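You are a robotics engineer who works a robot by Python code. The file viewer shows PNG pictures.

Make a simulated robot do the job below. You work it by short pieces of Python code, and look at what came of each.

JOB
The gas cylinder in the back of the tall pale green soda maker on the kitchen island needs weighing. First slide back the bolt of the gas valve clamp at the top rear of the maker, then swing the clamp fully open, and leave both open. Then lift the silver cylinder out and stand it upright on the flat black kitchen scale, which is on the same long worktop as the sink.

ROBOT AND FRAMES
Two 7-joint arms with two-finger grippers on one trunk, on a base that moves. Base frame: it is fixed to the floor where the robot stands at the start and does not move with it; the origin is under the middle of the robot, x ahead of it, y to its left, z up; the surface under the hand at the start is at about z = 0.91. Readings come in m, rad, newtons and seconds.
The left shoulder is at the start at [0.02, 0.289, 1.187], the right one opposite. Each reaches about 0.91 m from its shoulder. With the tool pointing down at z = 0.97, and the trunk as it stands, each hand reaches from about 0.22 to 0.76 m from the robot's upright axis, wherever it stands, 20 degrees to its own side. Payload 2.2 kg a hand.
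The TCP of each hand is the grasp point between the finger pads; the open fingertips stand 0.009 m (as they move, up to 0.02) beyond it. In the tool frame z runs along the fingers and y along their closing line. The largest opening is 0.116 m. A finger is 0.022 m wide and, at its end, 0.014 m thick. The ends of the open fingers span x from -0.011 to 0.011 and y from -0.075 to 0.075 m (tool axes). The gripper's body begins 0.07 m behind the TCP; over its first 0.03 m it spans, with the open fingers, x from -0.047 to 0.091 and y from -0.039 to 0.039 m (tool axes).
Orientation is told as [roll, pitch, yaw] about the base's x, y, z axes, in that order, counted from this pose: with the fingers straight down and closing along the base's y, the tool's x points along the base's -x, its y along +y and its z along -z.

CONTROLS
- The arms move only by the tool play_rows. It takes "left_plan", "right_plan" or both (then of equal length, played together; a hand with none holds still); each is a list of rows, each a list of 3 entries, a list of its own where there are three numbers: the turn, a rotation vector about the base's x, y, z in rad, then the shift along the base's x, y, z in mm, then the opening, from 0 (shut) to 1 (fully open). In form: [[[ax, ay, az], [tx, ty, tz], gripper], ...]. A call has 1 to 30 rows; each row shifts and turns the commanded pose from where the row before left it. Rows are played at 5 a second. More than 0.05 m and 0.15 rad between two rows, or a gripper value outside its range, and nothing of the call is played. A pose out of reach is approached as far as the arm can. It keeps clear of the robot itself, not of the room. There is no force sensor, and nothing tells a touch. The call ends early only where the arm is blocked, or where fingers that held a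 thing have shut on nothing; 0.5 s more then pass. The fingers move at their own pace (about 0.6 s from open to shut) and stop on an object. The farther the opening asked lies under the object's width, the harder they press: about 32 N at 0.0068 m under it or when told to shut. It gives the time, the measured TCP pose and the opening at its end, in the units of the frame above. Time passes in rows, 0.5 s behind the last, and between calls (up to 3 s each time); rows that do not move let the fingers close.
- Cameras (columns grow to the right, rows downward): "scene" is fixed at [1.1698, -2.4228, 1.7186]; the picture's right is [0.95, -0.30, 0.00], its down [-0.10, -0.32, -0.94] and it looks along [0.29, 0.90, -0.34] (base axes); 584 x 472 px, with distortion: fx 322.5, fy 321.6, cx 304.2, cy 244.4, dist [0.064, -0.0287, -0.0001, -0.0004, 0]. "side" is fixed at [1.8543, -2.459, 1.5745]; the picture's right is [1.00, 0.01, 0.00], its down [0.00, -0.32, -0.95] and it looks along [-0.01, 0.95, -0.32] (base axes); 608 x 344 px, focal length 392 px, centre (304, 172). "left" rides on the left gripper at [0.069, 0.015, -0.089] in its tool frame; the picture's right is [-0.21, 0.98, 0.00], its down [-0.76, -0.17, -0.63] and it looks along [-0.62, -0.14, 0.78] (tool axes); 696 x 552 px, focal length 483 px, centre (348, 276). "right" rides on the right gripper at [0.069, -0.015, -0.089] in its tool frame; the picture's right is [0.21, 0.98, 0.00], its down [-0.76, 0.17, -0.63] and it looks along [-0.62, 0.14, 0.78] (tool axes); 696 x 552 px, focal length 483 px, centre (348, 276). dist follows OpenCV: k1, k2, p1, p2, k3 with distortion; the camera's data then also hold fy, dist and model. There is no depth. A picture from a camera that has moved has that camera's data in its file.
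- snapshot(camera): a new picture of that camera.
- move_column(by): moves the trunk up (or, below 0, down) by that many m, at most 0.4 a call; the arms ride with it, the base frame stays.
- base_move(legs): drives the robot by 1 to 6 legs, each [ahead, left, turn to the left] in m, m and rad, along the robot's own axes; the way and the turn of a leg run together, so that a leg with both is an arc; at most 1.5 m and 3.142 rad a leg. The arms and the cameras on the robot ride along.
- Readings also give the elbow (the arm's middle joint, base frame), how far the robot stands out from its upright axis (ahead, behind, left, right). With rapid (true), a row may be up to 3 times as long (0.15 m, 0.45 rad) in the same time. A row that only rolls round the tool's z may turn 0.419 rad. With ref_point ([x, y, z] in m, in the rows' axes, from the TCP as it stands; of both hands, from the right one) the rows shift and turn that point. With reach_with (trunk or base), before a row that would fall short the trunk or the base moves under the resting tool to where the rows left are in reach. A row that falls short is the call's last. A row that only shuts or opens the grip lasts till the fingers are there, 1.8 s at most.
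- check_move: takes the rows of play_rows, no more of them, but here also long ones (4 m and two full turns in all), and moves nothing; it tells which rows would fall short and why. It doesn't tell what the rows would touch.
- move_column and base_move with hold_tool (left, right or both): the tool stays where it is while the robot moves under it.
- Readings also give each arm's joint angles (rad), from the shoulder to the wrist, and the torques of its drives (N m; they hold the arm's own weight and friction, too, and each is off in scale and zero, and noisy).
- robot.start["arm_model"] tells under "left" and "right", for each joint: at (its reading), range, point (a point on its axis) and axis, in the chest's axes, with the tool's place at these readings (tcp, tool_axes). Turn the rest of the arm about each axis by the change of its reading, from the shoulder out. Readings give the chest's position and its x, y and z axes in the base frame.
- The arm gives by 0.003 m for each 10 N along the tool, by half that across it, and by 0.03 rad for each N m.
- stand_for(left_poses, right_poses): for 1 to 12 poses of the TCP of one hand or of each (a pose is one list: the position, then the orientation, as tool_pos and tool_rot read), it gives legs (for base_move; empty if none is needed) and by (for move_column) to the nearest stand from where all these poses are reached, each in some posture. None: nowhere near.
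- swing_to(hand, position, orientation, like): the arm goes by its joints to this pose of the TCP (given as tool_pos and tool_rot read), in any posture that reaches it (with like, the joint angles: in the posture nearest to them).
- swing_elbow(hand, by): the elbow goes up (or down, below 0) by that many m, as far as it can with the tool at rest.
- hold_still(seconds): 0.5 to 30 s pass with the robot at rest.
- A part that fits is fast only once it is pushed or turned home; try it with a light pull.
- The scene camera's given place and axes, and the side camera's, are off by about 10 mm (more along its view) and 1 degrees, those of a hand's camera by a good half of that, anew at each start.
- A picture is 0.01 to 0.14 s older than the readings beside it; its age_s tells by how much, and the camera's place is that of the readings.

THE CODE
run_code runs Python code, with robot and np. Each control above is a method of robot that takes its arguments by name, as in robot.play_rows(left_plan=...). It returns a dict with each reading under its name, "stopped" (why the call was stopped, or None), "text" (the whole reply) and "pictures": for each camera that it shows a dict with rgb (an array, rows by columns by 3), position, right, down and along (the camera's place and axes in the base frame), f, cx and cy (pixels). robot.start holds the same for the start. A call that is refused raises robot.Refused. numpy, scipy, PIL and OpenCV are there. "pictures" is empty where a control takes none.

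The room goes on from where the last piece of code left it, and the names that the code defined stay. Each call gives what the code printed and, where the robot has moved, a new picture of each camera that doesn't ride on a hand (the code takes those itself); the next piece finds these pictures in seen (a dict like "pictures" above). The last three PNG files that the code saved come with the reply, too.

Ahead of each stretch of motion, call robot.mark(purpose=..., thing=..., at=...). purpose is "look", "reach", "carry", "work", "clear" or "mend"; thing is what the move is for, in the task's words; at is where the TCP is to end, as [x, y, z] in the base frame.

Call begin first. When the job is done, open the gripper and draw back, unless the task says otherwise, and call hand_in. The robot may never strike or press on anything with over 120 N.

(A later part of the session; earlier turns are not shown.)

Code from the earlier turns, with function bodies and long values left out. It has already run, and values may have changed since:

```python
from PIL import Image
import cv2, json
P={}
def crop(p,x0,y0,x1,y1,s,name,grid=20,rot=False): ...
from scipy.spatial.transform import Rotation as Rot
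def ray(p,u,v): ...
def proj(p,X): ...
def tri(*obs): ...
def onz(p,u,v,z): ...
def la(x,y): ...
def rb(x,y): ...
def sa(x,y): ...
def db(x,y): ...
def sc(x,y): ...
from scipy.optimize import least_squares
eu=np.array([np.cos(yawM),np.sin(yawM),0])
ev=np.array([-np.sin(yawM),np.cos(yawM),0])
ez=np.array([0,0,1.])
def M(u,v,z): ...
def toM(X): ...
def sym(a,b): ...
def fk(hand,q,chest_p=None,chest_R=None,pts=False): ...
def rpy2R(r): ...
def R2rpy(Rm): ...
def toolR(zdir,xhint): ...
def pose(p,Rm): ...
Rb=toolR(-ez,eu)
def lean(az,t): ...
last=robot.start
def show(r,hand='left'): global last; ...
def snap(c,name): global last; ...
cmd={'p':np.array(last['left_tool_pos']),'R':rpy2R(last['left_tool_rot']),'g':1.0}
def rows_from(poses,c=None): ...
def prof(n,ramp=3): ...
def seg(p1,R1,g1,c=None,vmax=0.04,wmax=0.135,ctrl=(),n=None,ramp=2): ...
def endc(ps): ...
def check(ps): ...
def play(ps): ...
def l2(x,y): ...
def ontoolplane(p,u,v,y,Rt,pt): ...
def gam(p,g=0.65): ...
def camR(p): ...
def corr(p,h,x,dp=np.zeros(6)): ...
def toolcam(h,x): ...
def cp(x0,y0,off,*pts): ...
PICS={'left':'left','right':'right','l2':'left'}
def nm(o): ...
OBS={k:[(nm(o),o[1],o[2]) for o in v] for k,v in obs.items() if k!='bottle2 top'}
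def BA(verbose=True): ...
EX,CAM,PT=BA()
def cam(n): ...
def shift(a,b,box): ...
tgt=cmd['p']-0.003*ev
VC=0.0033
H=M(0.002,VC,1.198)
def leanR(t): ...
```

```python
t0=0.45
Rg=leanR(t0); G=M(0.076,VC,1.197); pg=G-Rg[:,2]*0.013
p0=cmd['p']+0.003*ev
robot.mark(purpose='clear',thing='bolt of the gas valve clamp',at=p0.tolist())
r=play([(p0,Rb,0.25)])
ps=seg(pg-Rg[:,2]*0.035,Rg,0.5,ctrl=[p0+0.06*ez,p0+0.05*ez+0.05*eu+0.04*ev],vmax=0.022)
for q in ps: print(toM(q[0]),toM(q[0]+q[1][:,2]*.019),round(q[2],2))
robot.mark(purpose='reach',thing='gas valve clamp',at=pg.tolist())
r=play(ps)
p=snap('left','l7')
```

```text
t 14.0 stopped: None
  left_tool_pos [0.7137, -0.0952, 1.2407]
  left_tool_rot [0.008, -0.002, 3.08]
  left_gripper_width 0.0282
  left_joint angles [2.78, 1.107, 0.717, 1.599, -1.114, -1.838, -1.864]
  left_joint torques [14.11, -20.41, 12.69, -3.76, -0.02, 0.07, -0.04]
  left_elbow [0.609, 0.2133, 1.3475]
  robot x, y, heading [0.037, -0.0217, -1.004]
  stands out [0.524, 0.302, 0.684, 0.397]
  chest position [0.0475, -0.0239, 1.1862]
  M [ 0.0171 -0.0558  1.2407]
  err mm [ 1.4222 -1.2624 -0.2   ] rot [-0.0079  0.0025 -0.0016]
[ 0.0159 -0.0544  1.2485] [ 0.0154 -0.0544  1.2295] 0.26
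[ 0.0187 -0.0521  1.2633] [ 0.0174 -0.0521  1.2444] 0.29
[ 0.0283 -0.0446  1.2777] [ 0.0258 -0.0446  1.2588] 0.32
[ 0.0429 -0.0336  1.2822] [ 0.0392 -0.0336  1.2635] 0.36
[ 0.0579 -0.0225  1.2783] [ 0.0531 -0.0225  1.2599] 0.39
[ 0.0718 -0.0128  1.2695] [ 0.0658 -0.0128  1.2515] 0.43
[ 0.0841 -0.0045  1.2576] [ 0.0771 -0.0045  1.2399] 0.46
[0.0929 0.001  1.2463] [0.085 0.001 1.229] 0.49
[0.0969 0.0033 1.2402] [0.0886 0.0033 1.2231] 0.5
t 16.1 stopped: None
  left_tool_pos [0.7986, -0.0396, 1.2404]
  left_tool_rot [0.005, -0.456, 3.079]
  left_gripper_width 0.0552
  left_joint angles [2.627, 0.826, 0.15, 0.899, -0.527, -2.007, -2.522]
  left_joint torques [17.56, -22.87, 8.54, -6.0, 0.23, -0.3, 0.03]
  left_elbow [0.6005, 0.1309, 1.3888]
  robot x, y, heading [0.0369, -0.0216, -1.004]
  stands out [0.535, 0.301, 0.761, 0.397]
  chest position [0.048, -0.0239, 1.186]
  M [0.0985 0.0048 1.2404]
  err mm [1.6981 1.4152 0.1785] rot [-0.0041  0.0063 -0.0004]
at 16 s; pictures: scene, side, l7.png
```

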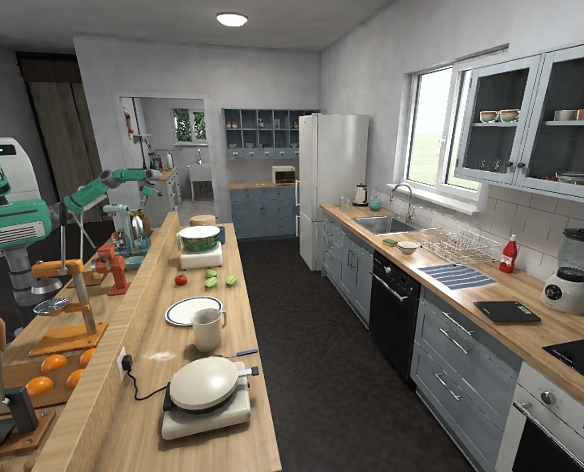

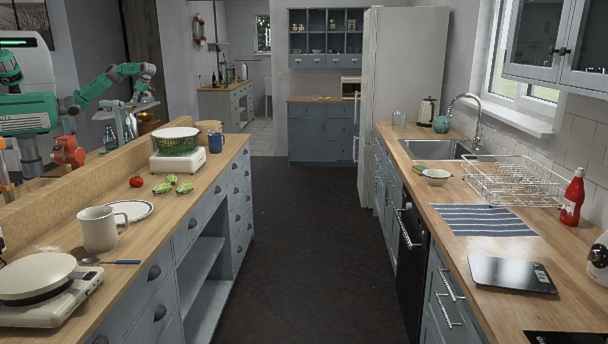

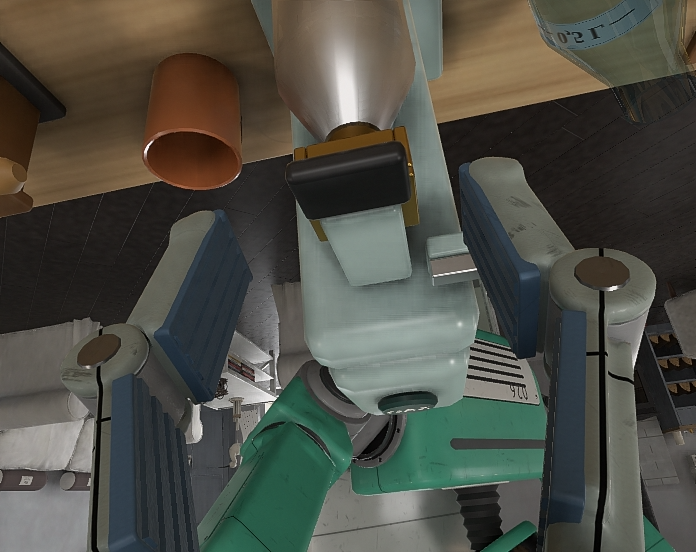

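```python
crop(gam(P['l7'],.7),250,90,490,330,5,'a.png')
c=cam('l7')
for k in PT: print(k,proj(c,PT[k]))
```

```text
knob top [455.6923 339.3463]
lever end -y [397.6978 211.7477]
lever end +y [317.5714 225.1833]
gaz [405.2372 410.0909]
bracket far -y [515.4599 241.9991]
bracket near -y [510.3219 265.2213]
bolt end far [356.3656 291.3168]
tip far -y [395.8599 165.0195]
tip far +y [289.1856 187.35  ]
disc [355.6926  42.9388]
crank [ -7.4237 178.857 ]
brass near -v [413.5814 225.4664]
brass near +v [317.9467 245.9606]
bolt -v end [454.3396 261.5835]
at 16 s; pictures: a.png
```

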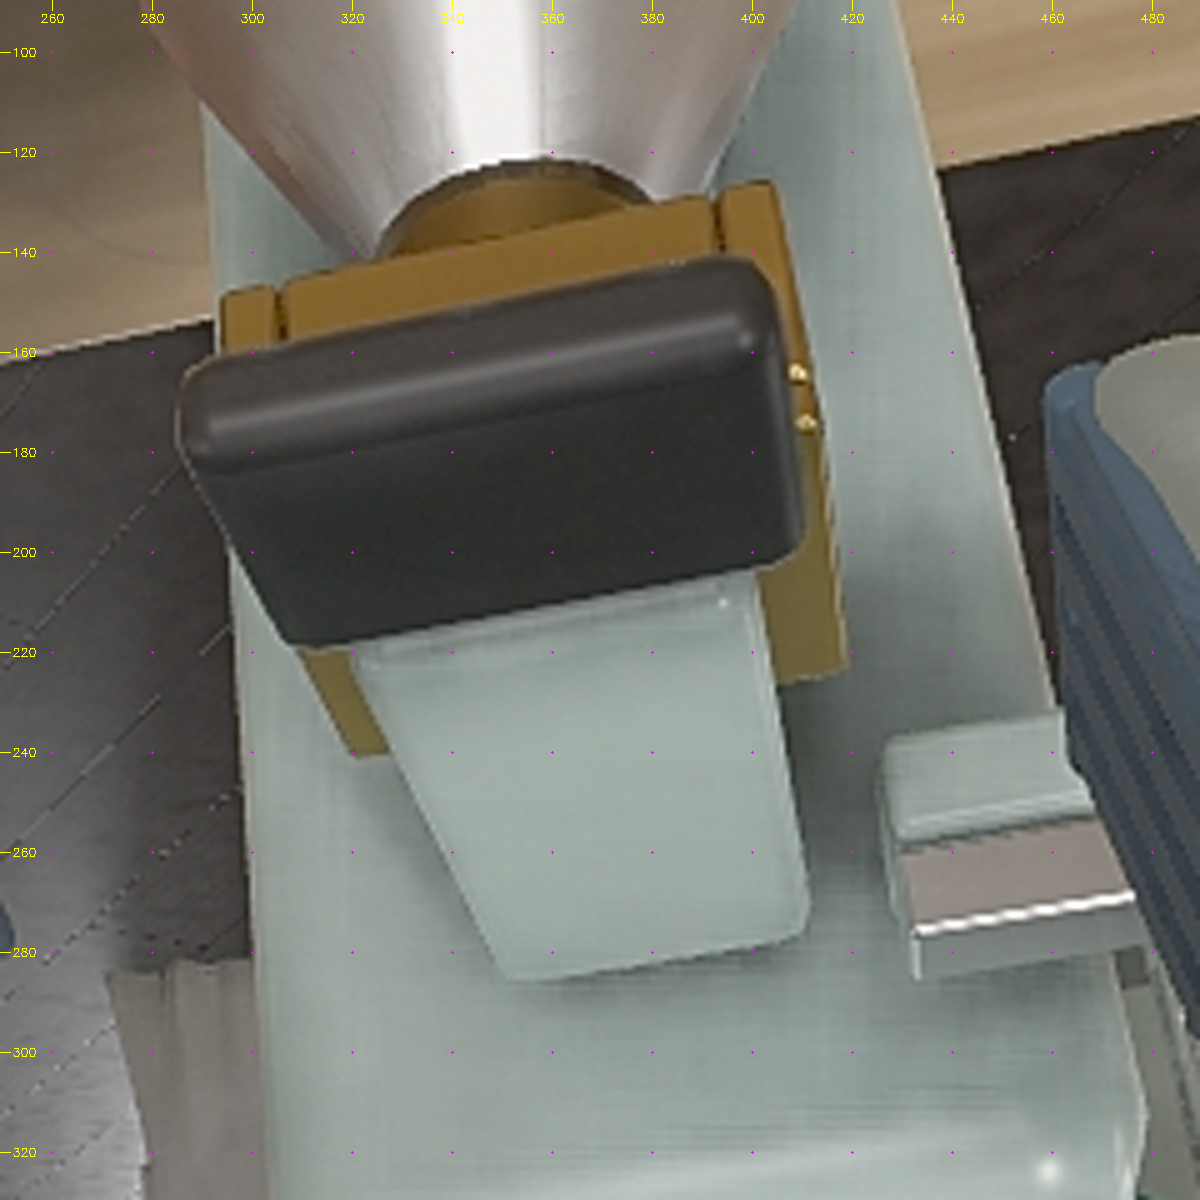

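```python
def q7(x,y): return ('l7',250+x/5-.5,90+y/5-.5)
def q4(x,y): return ('l4',x/3-.5,y/3-.5)
PICS['l7']='left';PICS['l4']='left'
for k,o in {'lever end -y':[q7(755,590),q4(462,178)],'lever end +y':[q7(352,662),q4(143,256)],'gaz':[('l7',408.5,409)],'tip far -y':[q7(765,335)],'tip far +y':[q7(185,445)],
 'brass near -v':[q7(848,668),q4(666,440)],'brass near +v':[q7(352,758)],'bracket far -y':[q4(1075,500)]}.items(): OBS[k]+=o
OBS['hinge +v']=[('l2',*l2(478,952)[1:]),q4(462,783),q7(510,984)]
OBS['hinge -v']=[('l2',*l2(735,903)[1:]),q4(693,738),q7(810,935)]
OBS['brass far top -v']=[('l2',*l2(642,165)[1:]),q4(512,75),q7(815,420)]
OBS['brass far bot -v']=[('l2',*l2(655,100)[1:]),q4(565,20),q7(775,180)]
OBS.pop('bolt -v end')
EX,CAM,PT=BA()
# cylinder from silhouette rays
def linedist(c,u,v,xy):
    o,d=ray(c,u,v); n=np.cross(d,ez); n/=np.linalg.norm(n); t=((np.r_[xy,0]-o)[:2]@d[:2])/(d[:2]@d[:2]); return abs((np.r_[xy,0]-o)@n), (o+t*d)[2]
sil=[('l7',272,10),('l7',274.5,60),('l7',404,10),('l7',413,50),('l2',344,10),('l2',344,50),('l3',337,25),('l4',293,8),('l4',279,50),('left',297,260),('left',292.5,295),('right',410,256),('right',418,295)]
s=least_squares(lambda x:[linedist(CAM[n],u,v,x[:2])[0]-x[2] for n,u,v in sil],[0.748,-0.038,0.027])
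CY=np.r_[s.x[:2],0];RC=s.x[2]
print(toM(CY),RC,s.fun,[round(linedist(CAM[n],u,v,s.x[:2])[1],3) for n,u,v in sil])
c=CAM['l7']; print(toM(c['pt']),toM(cmd['p']))
def onu(p,u,v,U):
    o,d=ray(p,u,v); return o+d*(U-toM(o)[0])/(d@eu)
print('tip bottom',toM(onu(c,*q7(470,305)[1:],0.0835)),'tip top near',toM(onu(c,*q7(560,604)[1:],0.061)))
for rr in (.011,.013): print('neck',toM(onu(c,*q7(510,160)[1:],toM(CY)[0]+rr)))
crop(gam(P['l7'],.7),220,0,480,180,4,'a.png')
```

```text
{'left': array([-0.0024, -0.0015,  0.0054, -0.0036, -0.0053, -0.0128]), 'right': array([-0.0092, -0.0036,  0.0024, -0.002 ,  0.0019, -0.0036])} 
 [0.0418, 0.1142] [ 0.0109  0.0104  0.0404  0.0215  0.0187 -0.1421  0.0648  0.009   0.3376] 
 [[ 0.0003  0.0004 -0.0001 -0.0003 -0.      0.0018]
 [-0.0003  0.0001  0.0002  0.0002  0.0002  0.0001]
 [ 0.0006 -0.0013  0.0001  0.0006 -0.0005 -0.0003]
 [ 0.0004 -0.0006  0.0005  0.0004 -0.0004  0.001 ]
 [-0.0013  0.0012 -0.      0.0004  0.0004 -0.0008]
 [-0.0001  0.     -0.0007 -0.001   0.     -0.0007]]
pad res [ 0.8  0.8  0.   0.2 -0.2 -1.5 -1.1 -0.4  0.  -0.9  0.7  0.9 -0.4  1.3 -0.1 -0.1  0.6  0.2 -0.1 -0.   0.5 -1.1 -1.3  0.9  0.4 -0.4  0.1 -0.2 -0.9 -0.5  0.6
  1.6  0.2  0.1  0.1  0.2 -0.4 -0.6  0.3  0.6  0.1  0.2 -0.  -0.8 -1.8  0.4  1.3 -0. ]
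knob top [ 0.0152 -0.025   1.2347] [[0.4, 0.1], [0.9, -0.0], [-0.4, -0.3], [0.5, 0.1]]
lever end -y [ 0.0586 -0.0112  1.2009] [[-1.1, -0.2], [-2.0, -0.8], [0.5, -0.1], [-0.4, -0.1], [1.6, -1.1], [-2.9, 1.2]]
lever end +y [0.0587 0.0163 1.2012] [[0.6, 0.3], [0.3, 0.5], [-0.4, 0.6], [-0.6, 0.4], [0.6, -0.1], [0.7, -0.8]]
gaz [-0.0664  0.0018  1.2457] [[-0.2, 0.3], [0.4, -0.1], [-0.2, -0.2], [0.2, 0.0], [-0.1, -0.0]]
bracket far -y [ 0.0199 -0.0547  1.2003] [[1.1, -0.2], [-1.4, -0.2], [0.4, -0.8], [0.0, -0.1], [-0.3, 0.9]]
bracket near -y [ 0.0008 -0.0546  1.2018] [[-0.4, -0.2], [-0.1, 0.2], [-0.2, -0.0]]
bolt end far [0.0192 0.0103 1.2103] [[0.5, -0.2], [0.6, 0.7], [0.2, 0.5], [0.2, -0.4]]
tip far -y [ 0.084  -0.0133  1.2008] [[-0.3, 0.2], [-0.6, -0.3], [-0.2, 0.1]]
tip far +y [0.0835 0.0204 1.2003] [[1.4, 0.3], [0.6, 0.0], [0.3, -0.1]]
disc [-0.0982  0.0012  0.93  ] [[0.0, 0.1], [0.0, -0.1]]
crank [-0.0386  0.2674  1.0556] [[-1.5, -0.7], [-0.8, 0.0]]
brass near -v [ 0.0306 -0.0166  1.1922] [[0.4, 0.2], [0.0, -0.4], [-0.5, 0.2], [0.0, 0.1]]
brass near +v [0.0307 0.0226 1.1925] [[-0.4, -0.7], [0.2, 0.4], [0.0, 0.0]]
hinge +v [0.0019 0.0158 1.2014] [[-0.2, 0.5], [0.2, -0.6], [-0.1, 0.3]]
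hinge -v [ 0.0021 -0.0103  1.2013] [[1.8, -0.3], [-0.1, 0.1], [-0.9, 0.2]]
brass far top -v [ 0.0637 -0.0161  1.1925] [[0.1, 0.0], [-0.0, -0.1], [-0.1, 0.0]]
brass far bot -v [ 0.0642 -0.0162  1.1731] [[-0.2, 0.3], [0.9, -0.7], [-0.8, 0.6]]
[0.0449 0.0029 0.    ] 0.0294087326985613 [ 0.0004  0.0002 -0.0002 -0.      0.     -0.0001 -0.0002 -0.0003  0.0005 -0.0003 -0.0003  0.0009 -0.0006] [np.float64(1.083), np.float64(1.115), np.float64(1.096), np.float64(1.121), np.float64(1.037), np.float64(1.133), np.float64(1.113), np.float64(0.989), np.float64(1.081), np.float64(1.047), np.float64(1.116), np.float64(1.031), np.float64(1.107)]
[0.0981 0.0036 1.2403] [0.0969 0.0033 1.2402]
tip bottom [0.0835 0.003  1.1943] tip top near [0.061  0.002  1.2011]
neck [0.0559 0.002  1.1589]
neck [0.0579 0.0018 1.1607]
at 16 s; pictures: a.png
```

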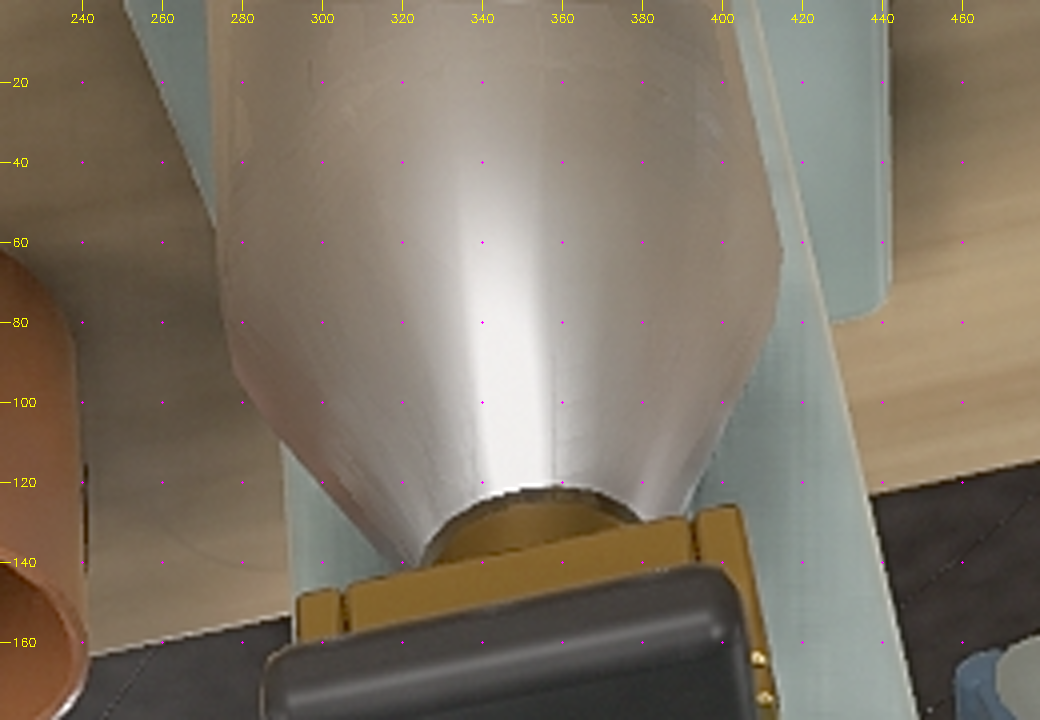

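```python
VC=0.003
off=0.001*eu+0.0005*ev   # measured minus commanded
H=M(0.0015,VC,1.197)-off; G=M(0.075,VC,1.197)-off; pg=G-Rg[:,2]*0.012
robot.mark(purpose='reach',thing='gas valve clamp',at=pg.tolist())
ps=seg(pg,Rg,0.45,vmax=0.016); ps.append((pg,Rg,0.245))
r=play(ps)
p=snap('left','l8')
def lever(a):
    Q=Rot.from_rotvec(-ev*a).as_matrix(); Rh=leanR(t0-0.8*a); return (H+Q@(G-H)-Rh[:,2]*0.012,Rh,0.245)
if 0.028<r['left_gripper_width']<0.038:
    ps=[lever(1.35*s) for s in prof(14,2)]
    robot.mark(purpose='work',thing='gas valve clamp',at=lever(1.57)[0].tolist())
    r=play(ps)
    p=snap('left','l9')
```

```text
t 18.0 stopped: None
  left_tool_pos [0.7807, -0.0392, 1.2087]
  left_tool_rot [-0.003, -0.455, 3.083]
  left_gripper_width 0.035
  left_joint angles [2.716, 0.874, 0.112, 1.101, -0.552, -1.894, -2.443]
  left_joint torques [15.73, -23.97, 10.2, -6.03, 0.53, -0.11, -0.03]
  left_elbow [0.5944, 0.1609, 1.3898]
  robot x, y, heading [0.037, -0.0216, -1.004]
  stands out [0.523, 0.301, 0.743, 0.397]
  chest position [0.0479, -0.0234, 1.186]
  M [0.0806 0.0041 1.2087]
  err mm [1.4731 1.5548 0.8946] rot [0.003  0.0048 0.0001]
t 21.2 stopped: None
  left_tool_pos [0.7117, -0.0361, 1.2769]
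  left_tool_rot [-0.001, 0.631, 3.083]
  left_gripper_width 0.035
  left_joint angles [2.925, 1.332, 0.895, 2.061, -1.7, -1.997, -1.745]
  left_joint torques [10.73, -25.7, 14.11, -4.27, -0.93, 1.27, -0.13]
  left_elbow [0.613, 0.2682, 1.2891]
  robot x, y, heading [0.037, -0.0216, -1.004]
  stands out [0.523, 0.301, 0.718, 0.395]
  chest position [0.0476, -0.0213, 1.1852]
  M [0.0115 0.0031 1.2769]
  err mm [ 2.04    0.4758 -1.512 ] rot [ 0.0007 -0.001   0.002 ]
at 21 s; pictures: scene, side, l8.png, l9.png
```

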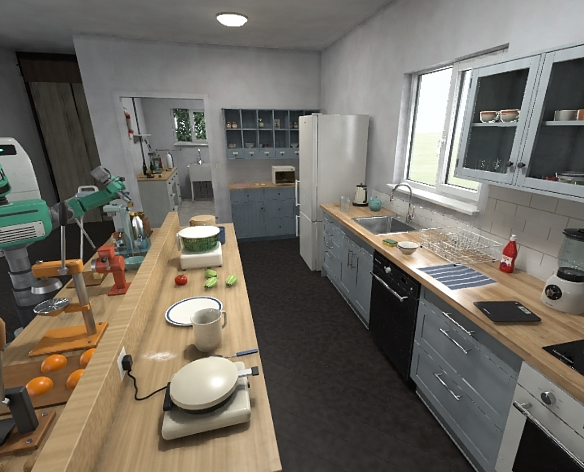

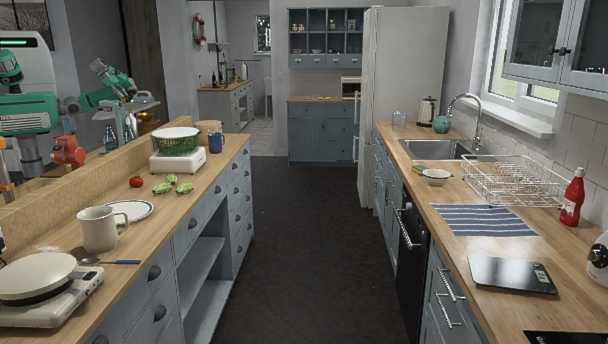

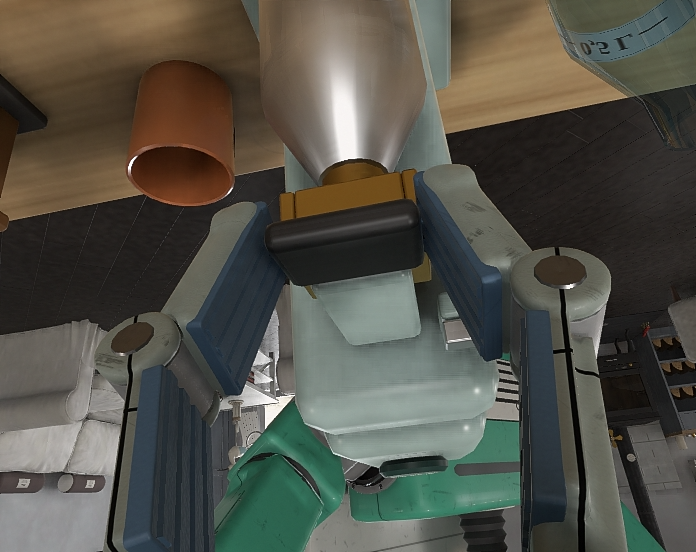

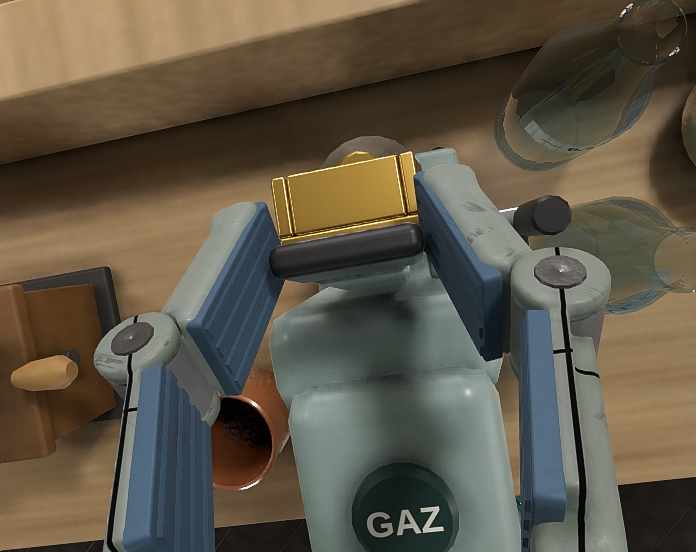

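```python
def leverang(n,pa,pb):
    c=cam(n)
    def f(x):
        Hh=M(0.0015,0.003,1.197); Q=Rot.from_rotvec(-ev*x[0]).as_matrix()
        return np.r_[proj(c,Hh+Q@(M(.0642,-.0165+x[1],1.173)-Hh))-pa,proj(c,Hh+Q@(M(.0642,.0226+x[1],1.173)-Hh))-pb]
    s=least_squares(f,[1.3,0]); return np.degrees(s.x[0]),s.x[1],s.fun.round(1)
print(leverang('l9',(412,151.5),(271.5,179)))
print(proj(cam('l9'),PT['gaz']))
def jac(r,pt=None):
    q=r['left_joint angles']; cpos=np.array(r['chest position']); cR=np.array(r['chest axes']).T
    p0,R_=fk('left',q,cpos,cR); J=np.zeros((6,7))
    for i in range(7):
        q2=list(q);q2[i]+=1e-5; p1,R1=fk('left',q2,cpos,cR); J[:3,i]=(p1+R1[:,2]*.012-p0-R_[:,2]*.012)/1e-5; J[3:,i]=Rot.from_matrix(R1@R_.T).as_rotvec()/1e-5
    return J
print(jac(last)[:3,4:], last['left_joint torques'])
def lever2(a):
    Q=Rot.from_rotvec(-ev*a).as_matrix(); Rh=leanR(t0-0.8*1.35-0.4*(a-1.35)); return (H+Q@(G-H)-Rh[:,2]*0.012,Rh,0.245)
check([lever2(a) for a in np.arange(1.45,2.0,.1)])
crop(gam(P['l9'],.8),230,120,470,330,5,'a.png')
crop(seen['side'],80,60,160,140,10,'b.png',grid=10)
```

```text
(np.float64(78.7360655015723), np.float64(-0.0004110411873834426), array([ 0.9,  0.2, -1.1, -0.4]))
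[404.2531 518.68  ]
[[-0.1608  0.0185 -0.    ]
 [-0.0259 -0.2177  0.    ]
 [-0.116   0.023  -0.    ]] [10.73, -25.7, 14.11, -4.27, -0.93, 1.27, -0.13]
6 rows: left hand would fall short: row 4, 5 (row 4: joint 1, 6 at its end (1 is at the shoulder); short by 0.007 m and 0.035 rad; another posture of the arm reaches the last pose; with reach_with the robot looks for a place from which the rows are in reach)
at 21 s; pictures: scene, side, a.png, b.png
```

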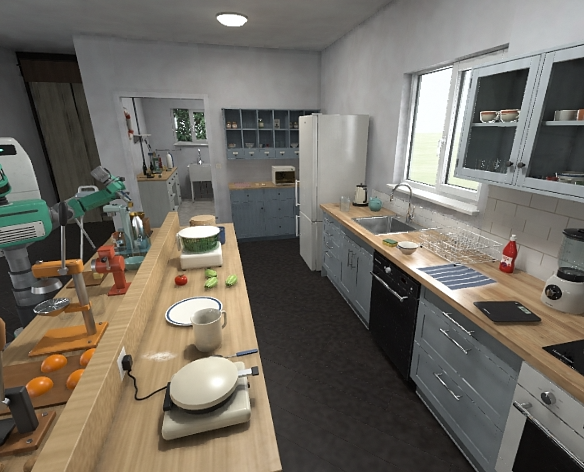

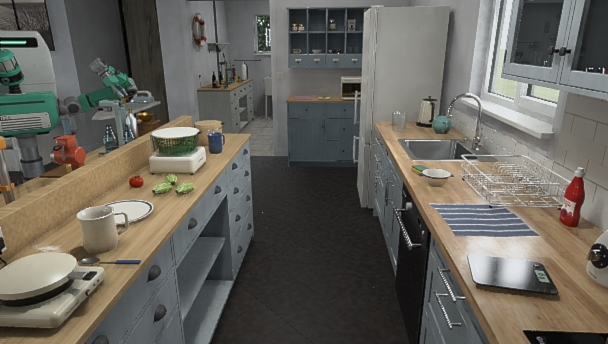

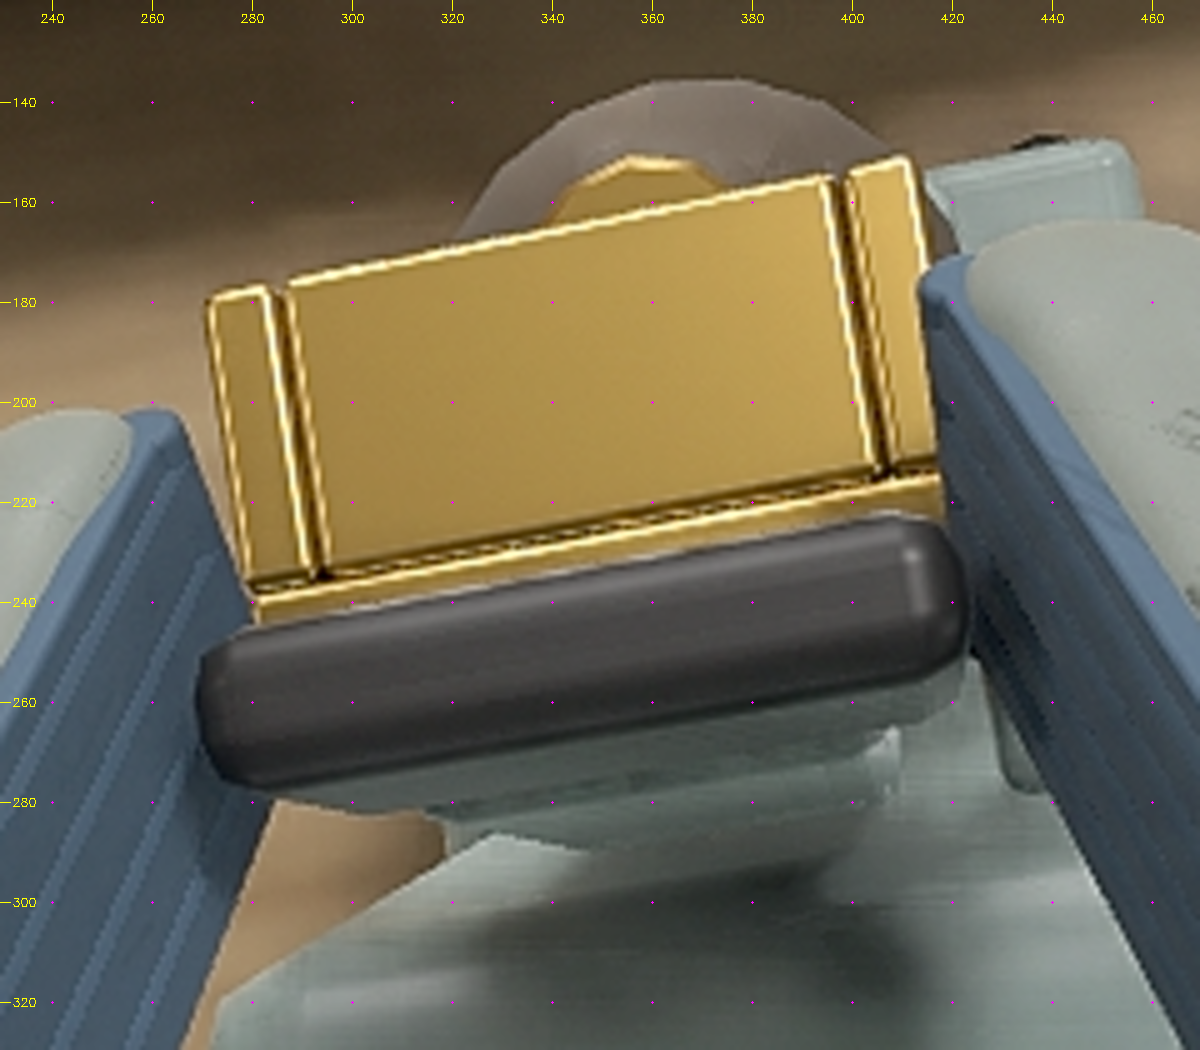

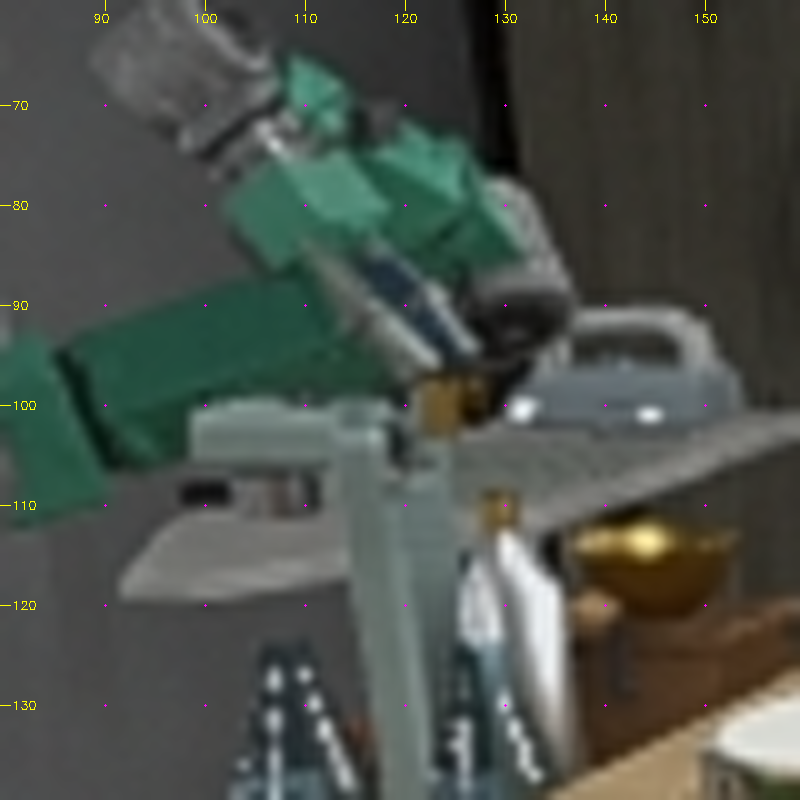

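```python
def lever2(a):
    Q=Rot.from_rotvec(-ev*a).as_matrix(); Rh=leanR(t0-0.8*1.35-0.15*(a-1.35)); return (H+Q@(G-H)-Rh[:,2]*0.012,Rh,0.245)
robot.mark(purpose='work',thing='gas valve clamp',at=lever2(1.62)[0].tolist())
r=play([lever2(a) for a in (1.42,1.50,1.57,1.62)])
p=snap('left','l10')
crop(gam(P['l10'],.8),230,120,470,330,5,'a.png')
```

```text
t 22.4 stopped: None
  left_tool_pos [0.6983, -0.0359, 1.2816]
  left_tool_rot [0.002, 0.682, 3.087]
  left_gripper_width 0.035
  left_joint angles [2.944, 1.321, 0.906, 2.131, -1.707, -2.016, -1.693]
  left_joint torques [7.78, -21.3, 10.7, 1.13, 2.77, 0.66, 0.1]
  left_elbow [0.6114, 0.268, 1.2942]
  robot x, y, heading [0.0371, -0.0217, -1.004]
  stands out [0.524, 0.3, 0.722, 0.394]
  chest position [0.0519, -0.0217, 1.1858]
  M [-0.0019  0.0025  1.2816]
  err mm [ 8.7026 -0.5294  1.7868] rot [-0.0022 -0.0114  0.0042]
at 22 s; pictures: scene, side, l10.png, a.png
```

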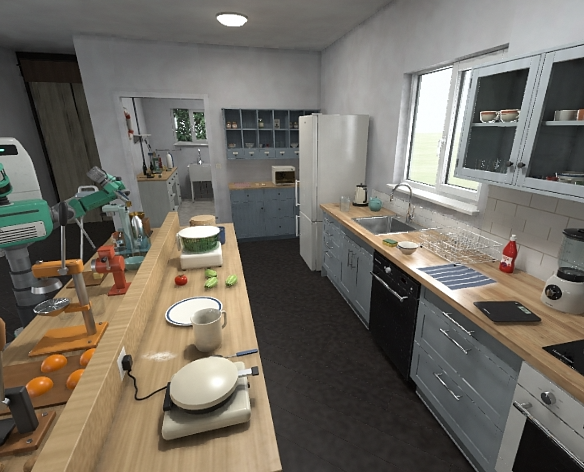

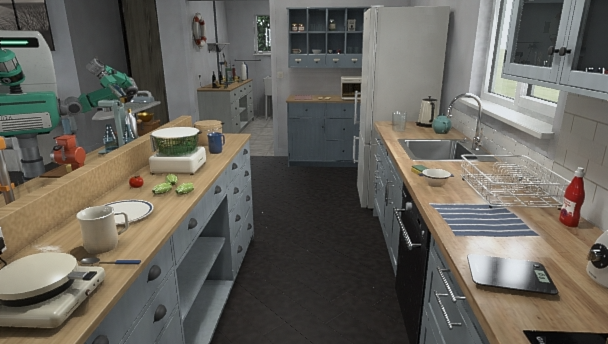

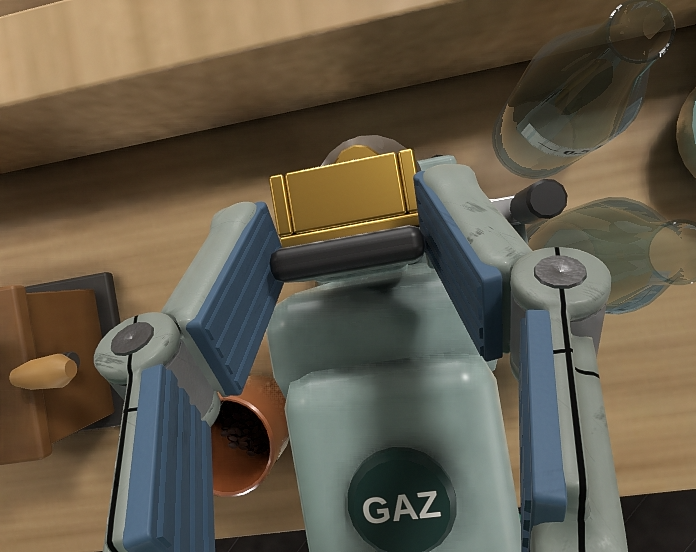

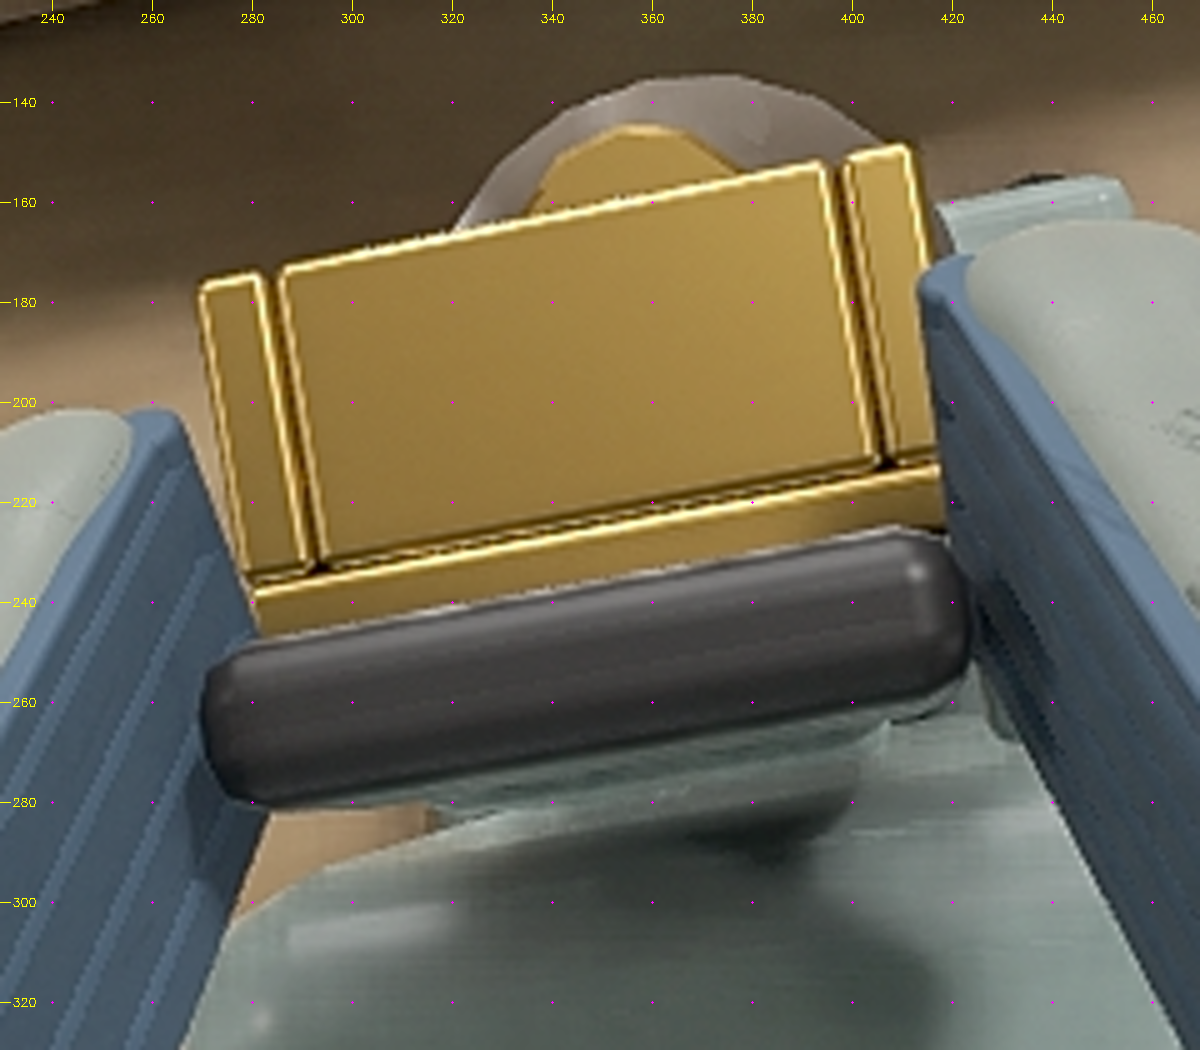

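```python
print(leverang('l10',(412,148.5),(269.5,175.5)), 'gaz pred',proj(cam('l10'),PT['gaz']),'seen 402,508')
a=crop(gam(P['left'],.7),270,170,350,270,6,'t.png',grid=10); b=crop(gam(P['right'],.7),360,170,440,270,6,'t.png',grid=10)
c_=crop(gam(P['l2'],.7),320,0,400,60,6,'t.png',grid=10); d=crop(gam(P['l4'],.7),265,0,345,60,6,'t.png',grid=10)
Image.fromarray(np.vstack([np.hstack([a,b]),np.hstack([c_,d])])).save('a.png')
```

```text
(np.float64(89.62593503245057), np.float64(-0.0007445897424763878), array([ 0.9, -0.1, -1. , -0. ])) gaz pred [396.5105 483.2079] seen 402,508
at 22 s; pictures: t.png, a.png
```

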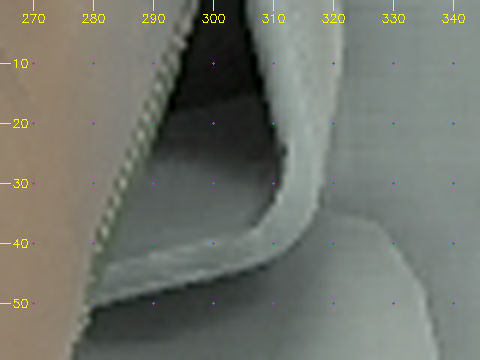

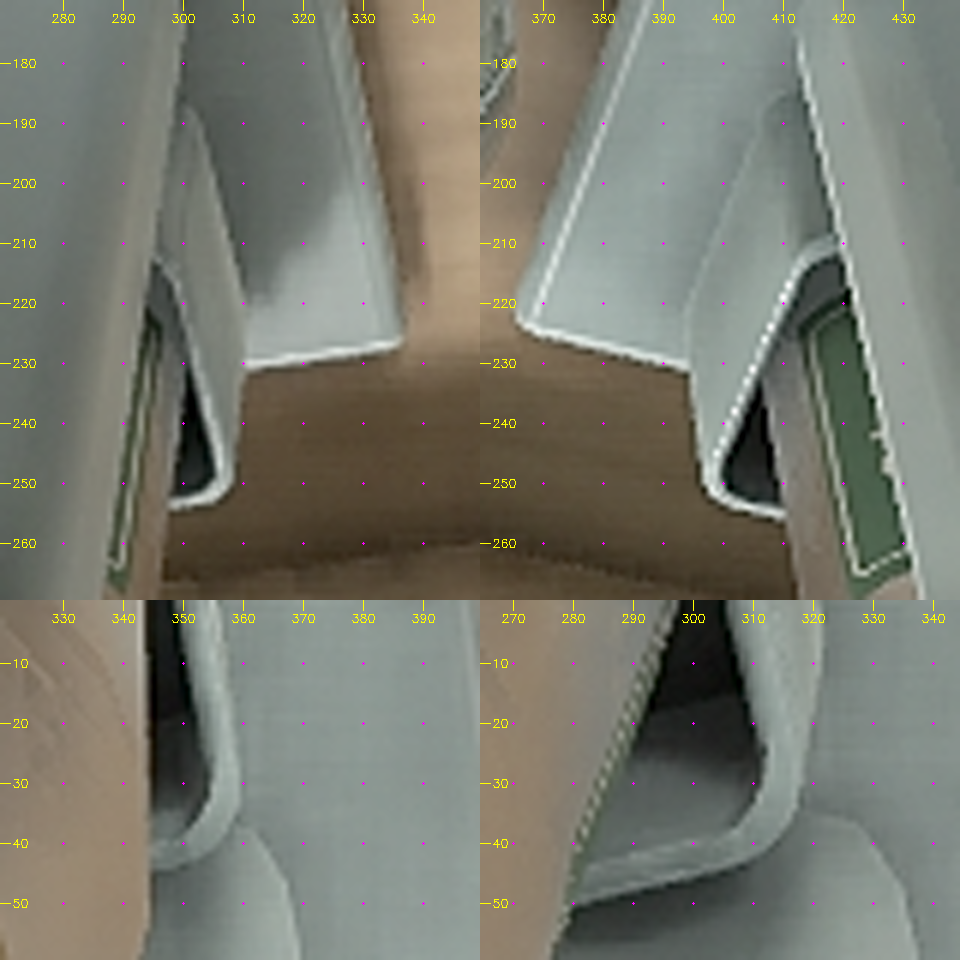

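```python
def chk(a,b,name,box,z):
    cx_,cy_=(box[0]+box[2])/2,(box[1]+box[3])/2
    X=onz(cam(a),cx_,cy_,z); print(name,'seen',shift(a,b,box),'pred',(proj(cam(b),X)-[cx_,cy_]).round(1),toM(X))
for nme,box,z in [('crank',(10,345,85,395),1.056),('grinder base',(85,258,125,295),.92),('pot',(218,440,272,495),1.0),('bottle top',(620,10,688,66),1.125),('bottle foot',(492,120,560,175),.92),('knob',(520,192,575,238),1.235),('gaz',(362,500,448,542),1.246),('head edge',(285,365,400,400),1.238),('valve',(342,148,372,158),1.187),('bowl',(672,90,696,170),.96)]:
    chk('l9','l10',nme,box,z)
print(tri((CAM['right'],414,212),(CAM['l2'],355.5,38.5),(CAM['l4'],313.5,38))[0], toM(tri((CAM['right'],414,212),(CAM['l2'],355.5,38.5),(CAM['l4'],313.5,38))[0]))
for n,u,v in [('right',398.5,251.5),('left',306.5,251),('left',297,214),('right',410,255),('right',405,231),('left',303,233),('l4',295,44.5)]: print(n,toM(onz(CAM[n],u,v,.982)))
for n,u,v in [('right',394,222),('left',310.5,221),('right',408,187),('left',301.5,188)]: print(n,toM(onz(CAM[n],u,v,.928)))
```

```text
crank seen (-1, -1, 0.97) pred [-1.2 -2.2] [-0.0366  0.2661  1.056 ]
grinder base seen (2, 6, 0.98) pred [2.3 5.1] [0.0297 0.2965 0.92  ]
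pot seen (-4, 6, 0.97) pred [-3.2  4.9] [-0.1519  0.1509  1.    ]
bottle top seen (-10, 0, 0.57) pred [-9.7 -2.4] [ 0.0925 -0.1462  1.125 ]
bottle foot seen (-3, 4, 0.77) pred [-1.6  8.4] [ 0.0812 -0.1337  0.92  ]
knob seen (-4, -16, 0.81) pred [ -9.7 -33.9] [ 0.0152 -0.0536  1.235 ]
gaz seen (-3, -15, 0.91) pred [ -7.8 -35.5] [-0.0669  0.0017  1.246 ]
head edge seen (288, -203, 0.9) pred [ -6.5 -35.1] [-0.0256  0.0146  1.238 ]
valve seen (-1, -7, 0.72) pred [ -2.7 -16.9] [0.0528 0.0021 1.187 ]
bowl seen (-5, 7, 0.97) pred [-4.5  7.4] [ 0.0663 -0.2458  0.96  ]
[ 0.7095 -0.0697  1.0017] [ 0.0114 -0.0305  1.0017]
right [ 0.0893 -0.0244  0.982 ]
left [0.0881 0.0322 0.982 ]
left [0.0244 0.0316 0.982 ]
right [ 0.0906 -0.0067  0.982 ]
right [ 0.0543 -0.0276  0.982 ]
left [0.0564 0.0334 0.982 ]
l4 [ 0.0048 -0.0144  0.982 ]
right [ 0.0764 -0.0313  0.928 ]
left [0.0722 0.038  0.928 ]
right [ 0.0164 -0.0318  0.928 ]
left [0.0149 0.0359 0.928 ]
at 22 s; pictures: none, as the robot has not moved
```

```python
robot.mark(purpose='mend',thing='gas valve clamp',at=lever2(1.485)[0].tolist())
r=play([lever2(a) for a in (1.58,1.54,1.51,1.485)])
p=snap('left','l11')
for nme,box,z in [('crank',(10,345,85,395),1.056),('pot',(218,440,272,495),1.0),('knob',(520,192,575,238),1.235),('gaz',(362,500,448,542),1.246),('valve',(342,148,372,158),1.187),('brass',(265,150,415,215),1.262)]:
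    chk('l9','l11',nme,box,z)
```

```text
t 23.5 stopped: None
  left_tool_pos [0.7045, -0.0351, 1.2779]
  left_tool_rot [0.0, 0.657, 3.087]
  left_gripper_width 0.035
  left_joint angles [2.937, 1.326, 0.897, 2.096, -1.702, -2.005, -1.716]
  left_joint torques [11.15, -24.58, 14.32, -3.74, -0.54, 1.12, -0.12]
  left_elbow [0.611, 0.2672, 1.2899]
  robot x, y, heading [0.0368, -0.0216, -1.004]
  stands out [0.524, 0.301, 0.72, 0.394]
  chest position [0.0495, -0.0214, 1.186]
  M [0.0043 0.0037 1.2779]
  err mm [ 4.8156  0.8765 -1.8808] rot [-0.0004 -0.0067  0.0054]
crank seen (-2, -1, 0.97) pred [-2.1 -1.4] [-0.0366  0.2661  1.056 ]
pot seen (-3, 3, 0.96) pred [-2.8  1.8] [-0.1519  0.1509  1.    ]
knob seen (-4, -17, 0.84) pred [ -8.  -16.3] [ 0.0152 -0.0536  1.235 ]
gaz seen (-4, -17, 0.95) pred [ -6.8 -17.2] [-0.0669  0.0017  1.246 ]
valve seen (-2, -9, 0.84) pred [-3.7 -8.3] [0.0528 0.0021 1.187 ]
brass seen (-1, -3, 0.82) pred [ -6.6 -21.1] [0.0317 0.0026 1.262 ]
at 24 s; pictures: scene, side, l11.png
```

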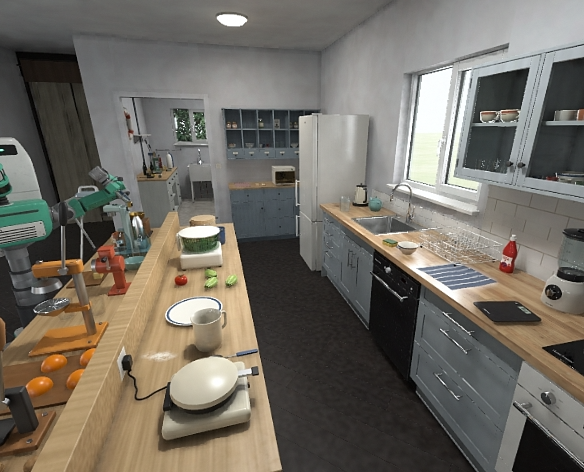

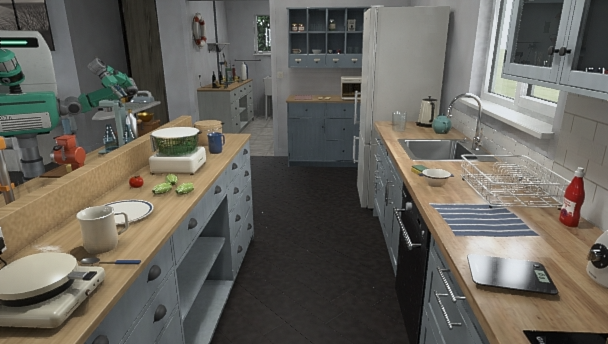

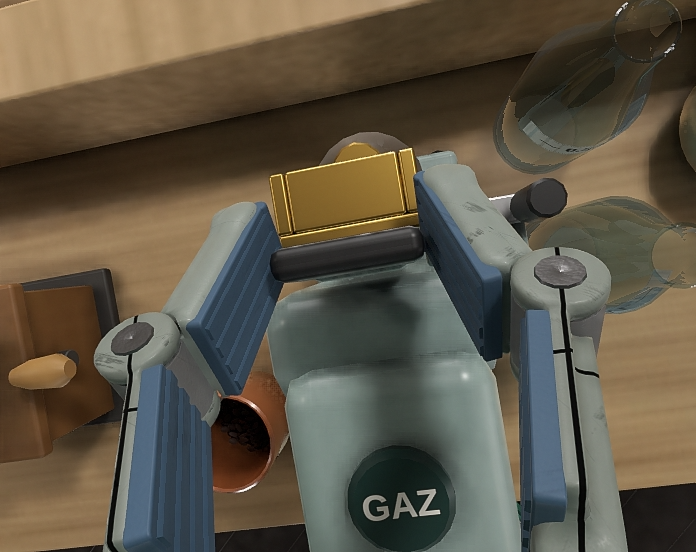

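```python
ZG=1.105
def cylplan(az,t):
    Rc=lean(az,t); pc=M(0.045,0.003,ZG)
    ps=[(cmd['p'],cmd['R'],0.62)]
    pre=pc-Rc[:,2]*0.075
    ps+=seg(pre,Rc,0.68,c=endc(ps),ctrl=[M(0.03,0.003,1.32),M(0.11,0.015,1.28)],vmax=0.03)
    n1=len(ps)
    ps+=seg(pc,Rc,0.68,c=endc(ps),n=2)
    n2=len(ps)
    for s in (.5,1):
        Q=Rot.from_rotvec(ev*0.07*s).as_matrix(); piv=M(0.045,0.003,1.0)
        ps.append((piv+Q@(pc+0.088*s*ez-piv),Q@Rc,0))
    ps.append((M(0.08,0.1,1.24),lean(az+.4,t),0))
    return ps,n1,n2
for az in (0.2,0.35,0.45):
  for t in (0.75,0.85):
    ps,n1,n2=cylplan(az,t); print(az,t,n1,n2); check(ps)
```

```text
0.2 0.75 14 16
19 rows: every row is in reach
0.2 0.85 14 16
19 rows: left hand would fall short: row 13, 14, 18, 19 (row 13: joint 6 at its end (1 is at the shoulder); short by 0.015 m and 0.105 rad; the last pose is in reach with the trunk moved by 0.05 m; with reach_with the robot looks for a place from which the rows are in reach)
0.35 0.75 14 16
19 rows: every row is in reach
0.35 0.85 14 16
19 rows: left hand would fall short: row 14 (row 14: joint 6 at its end (1 is at the shoulder); short by 0.006 m and 0.052 rad; another posture of the arm reaches the last pose; with reach_with the robot looks for a place from which the rows are in reach)
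0.45 0.75 14 16
19 rows: every row is in reach
0.45 0.85 15 17
20 rows: every row is in reach
at 24 s; pictures: scene, side
```

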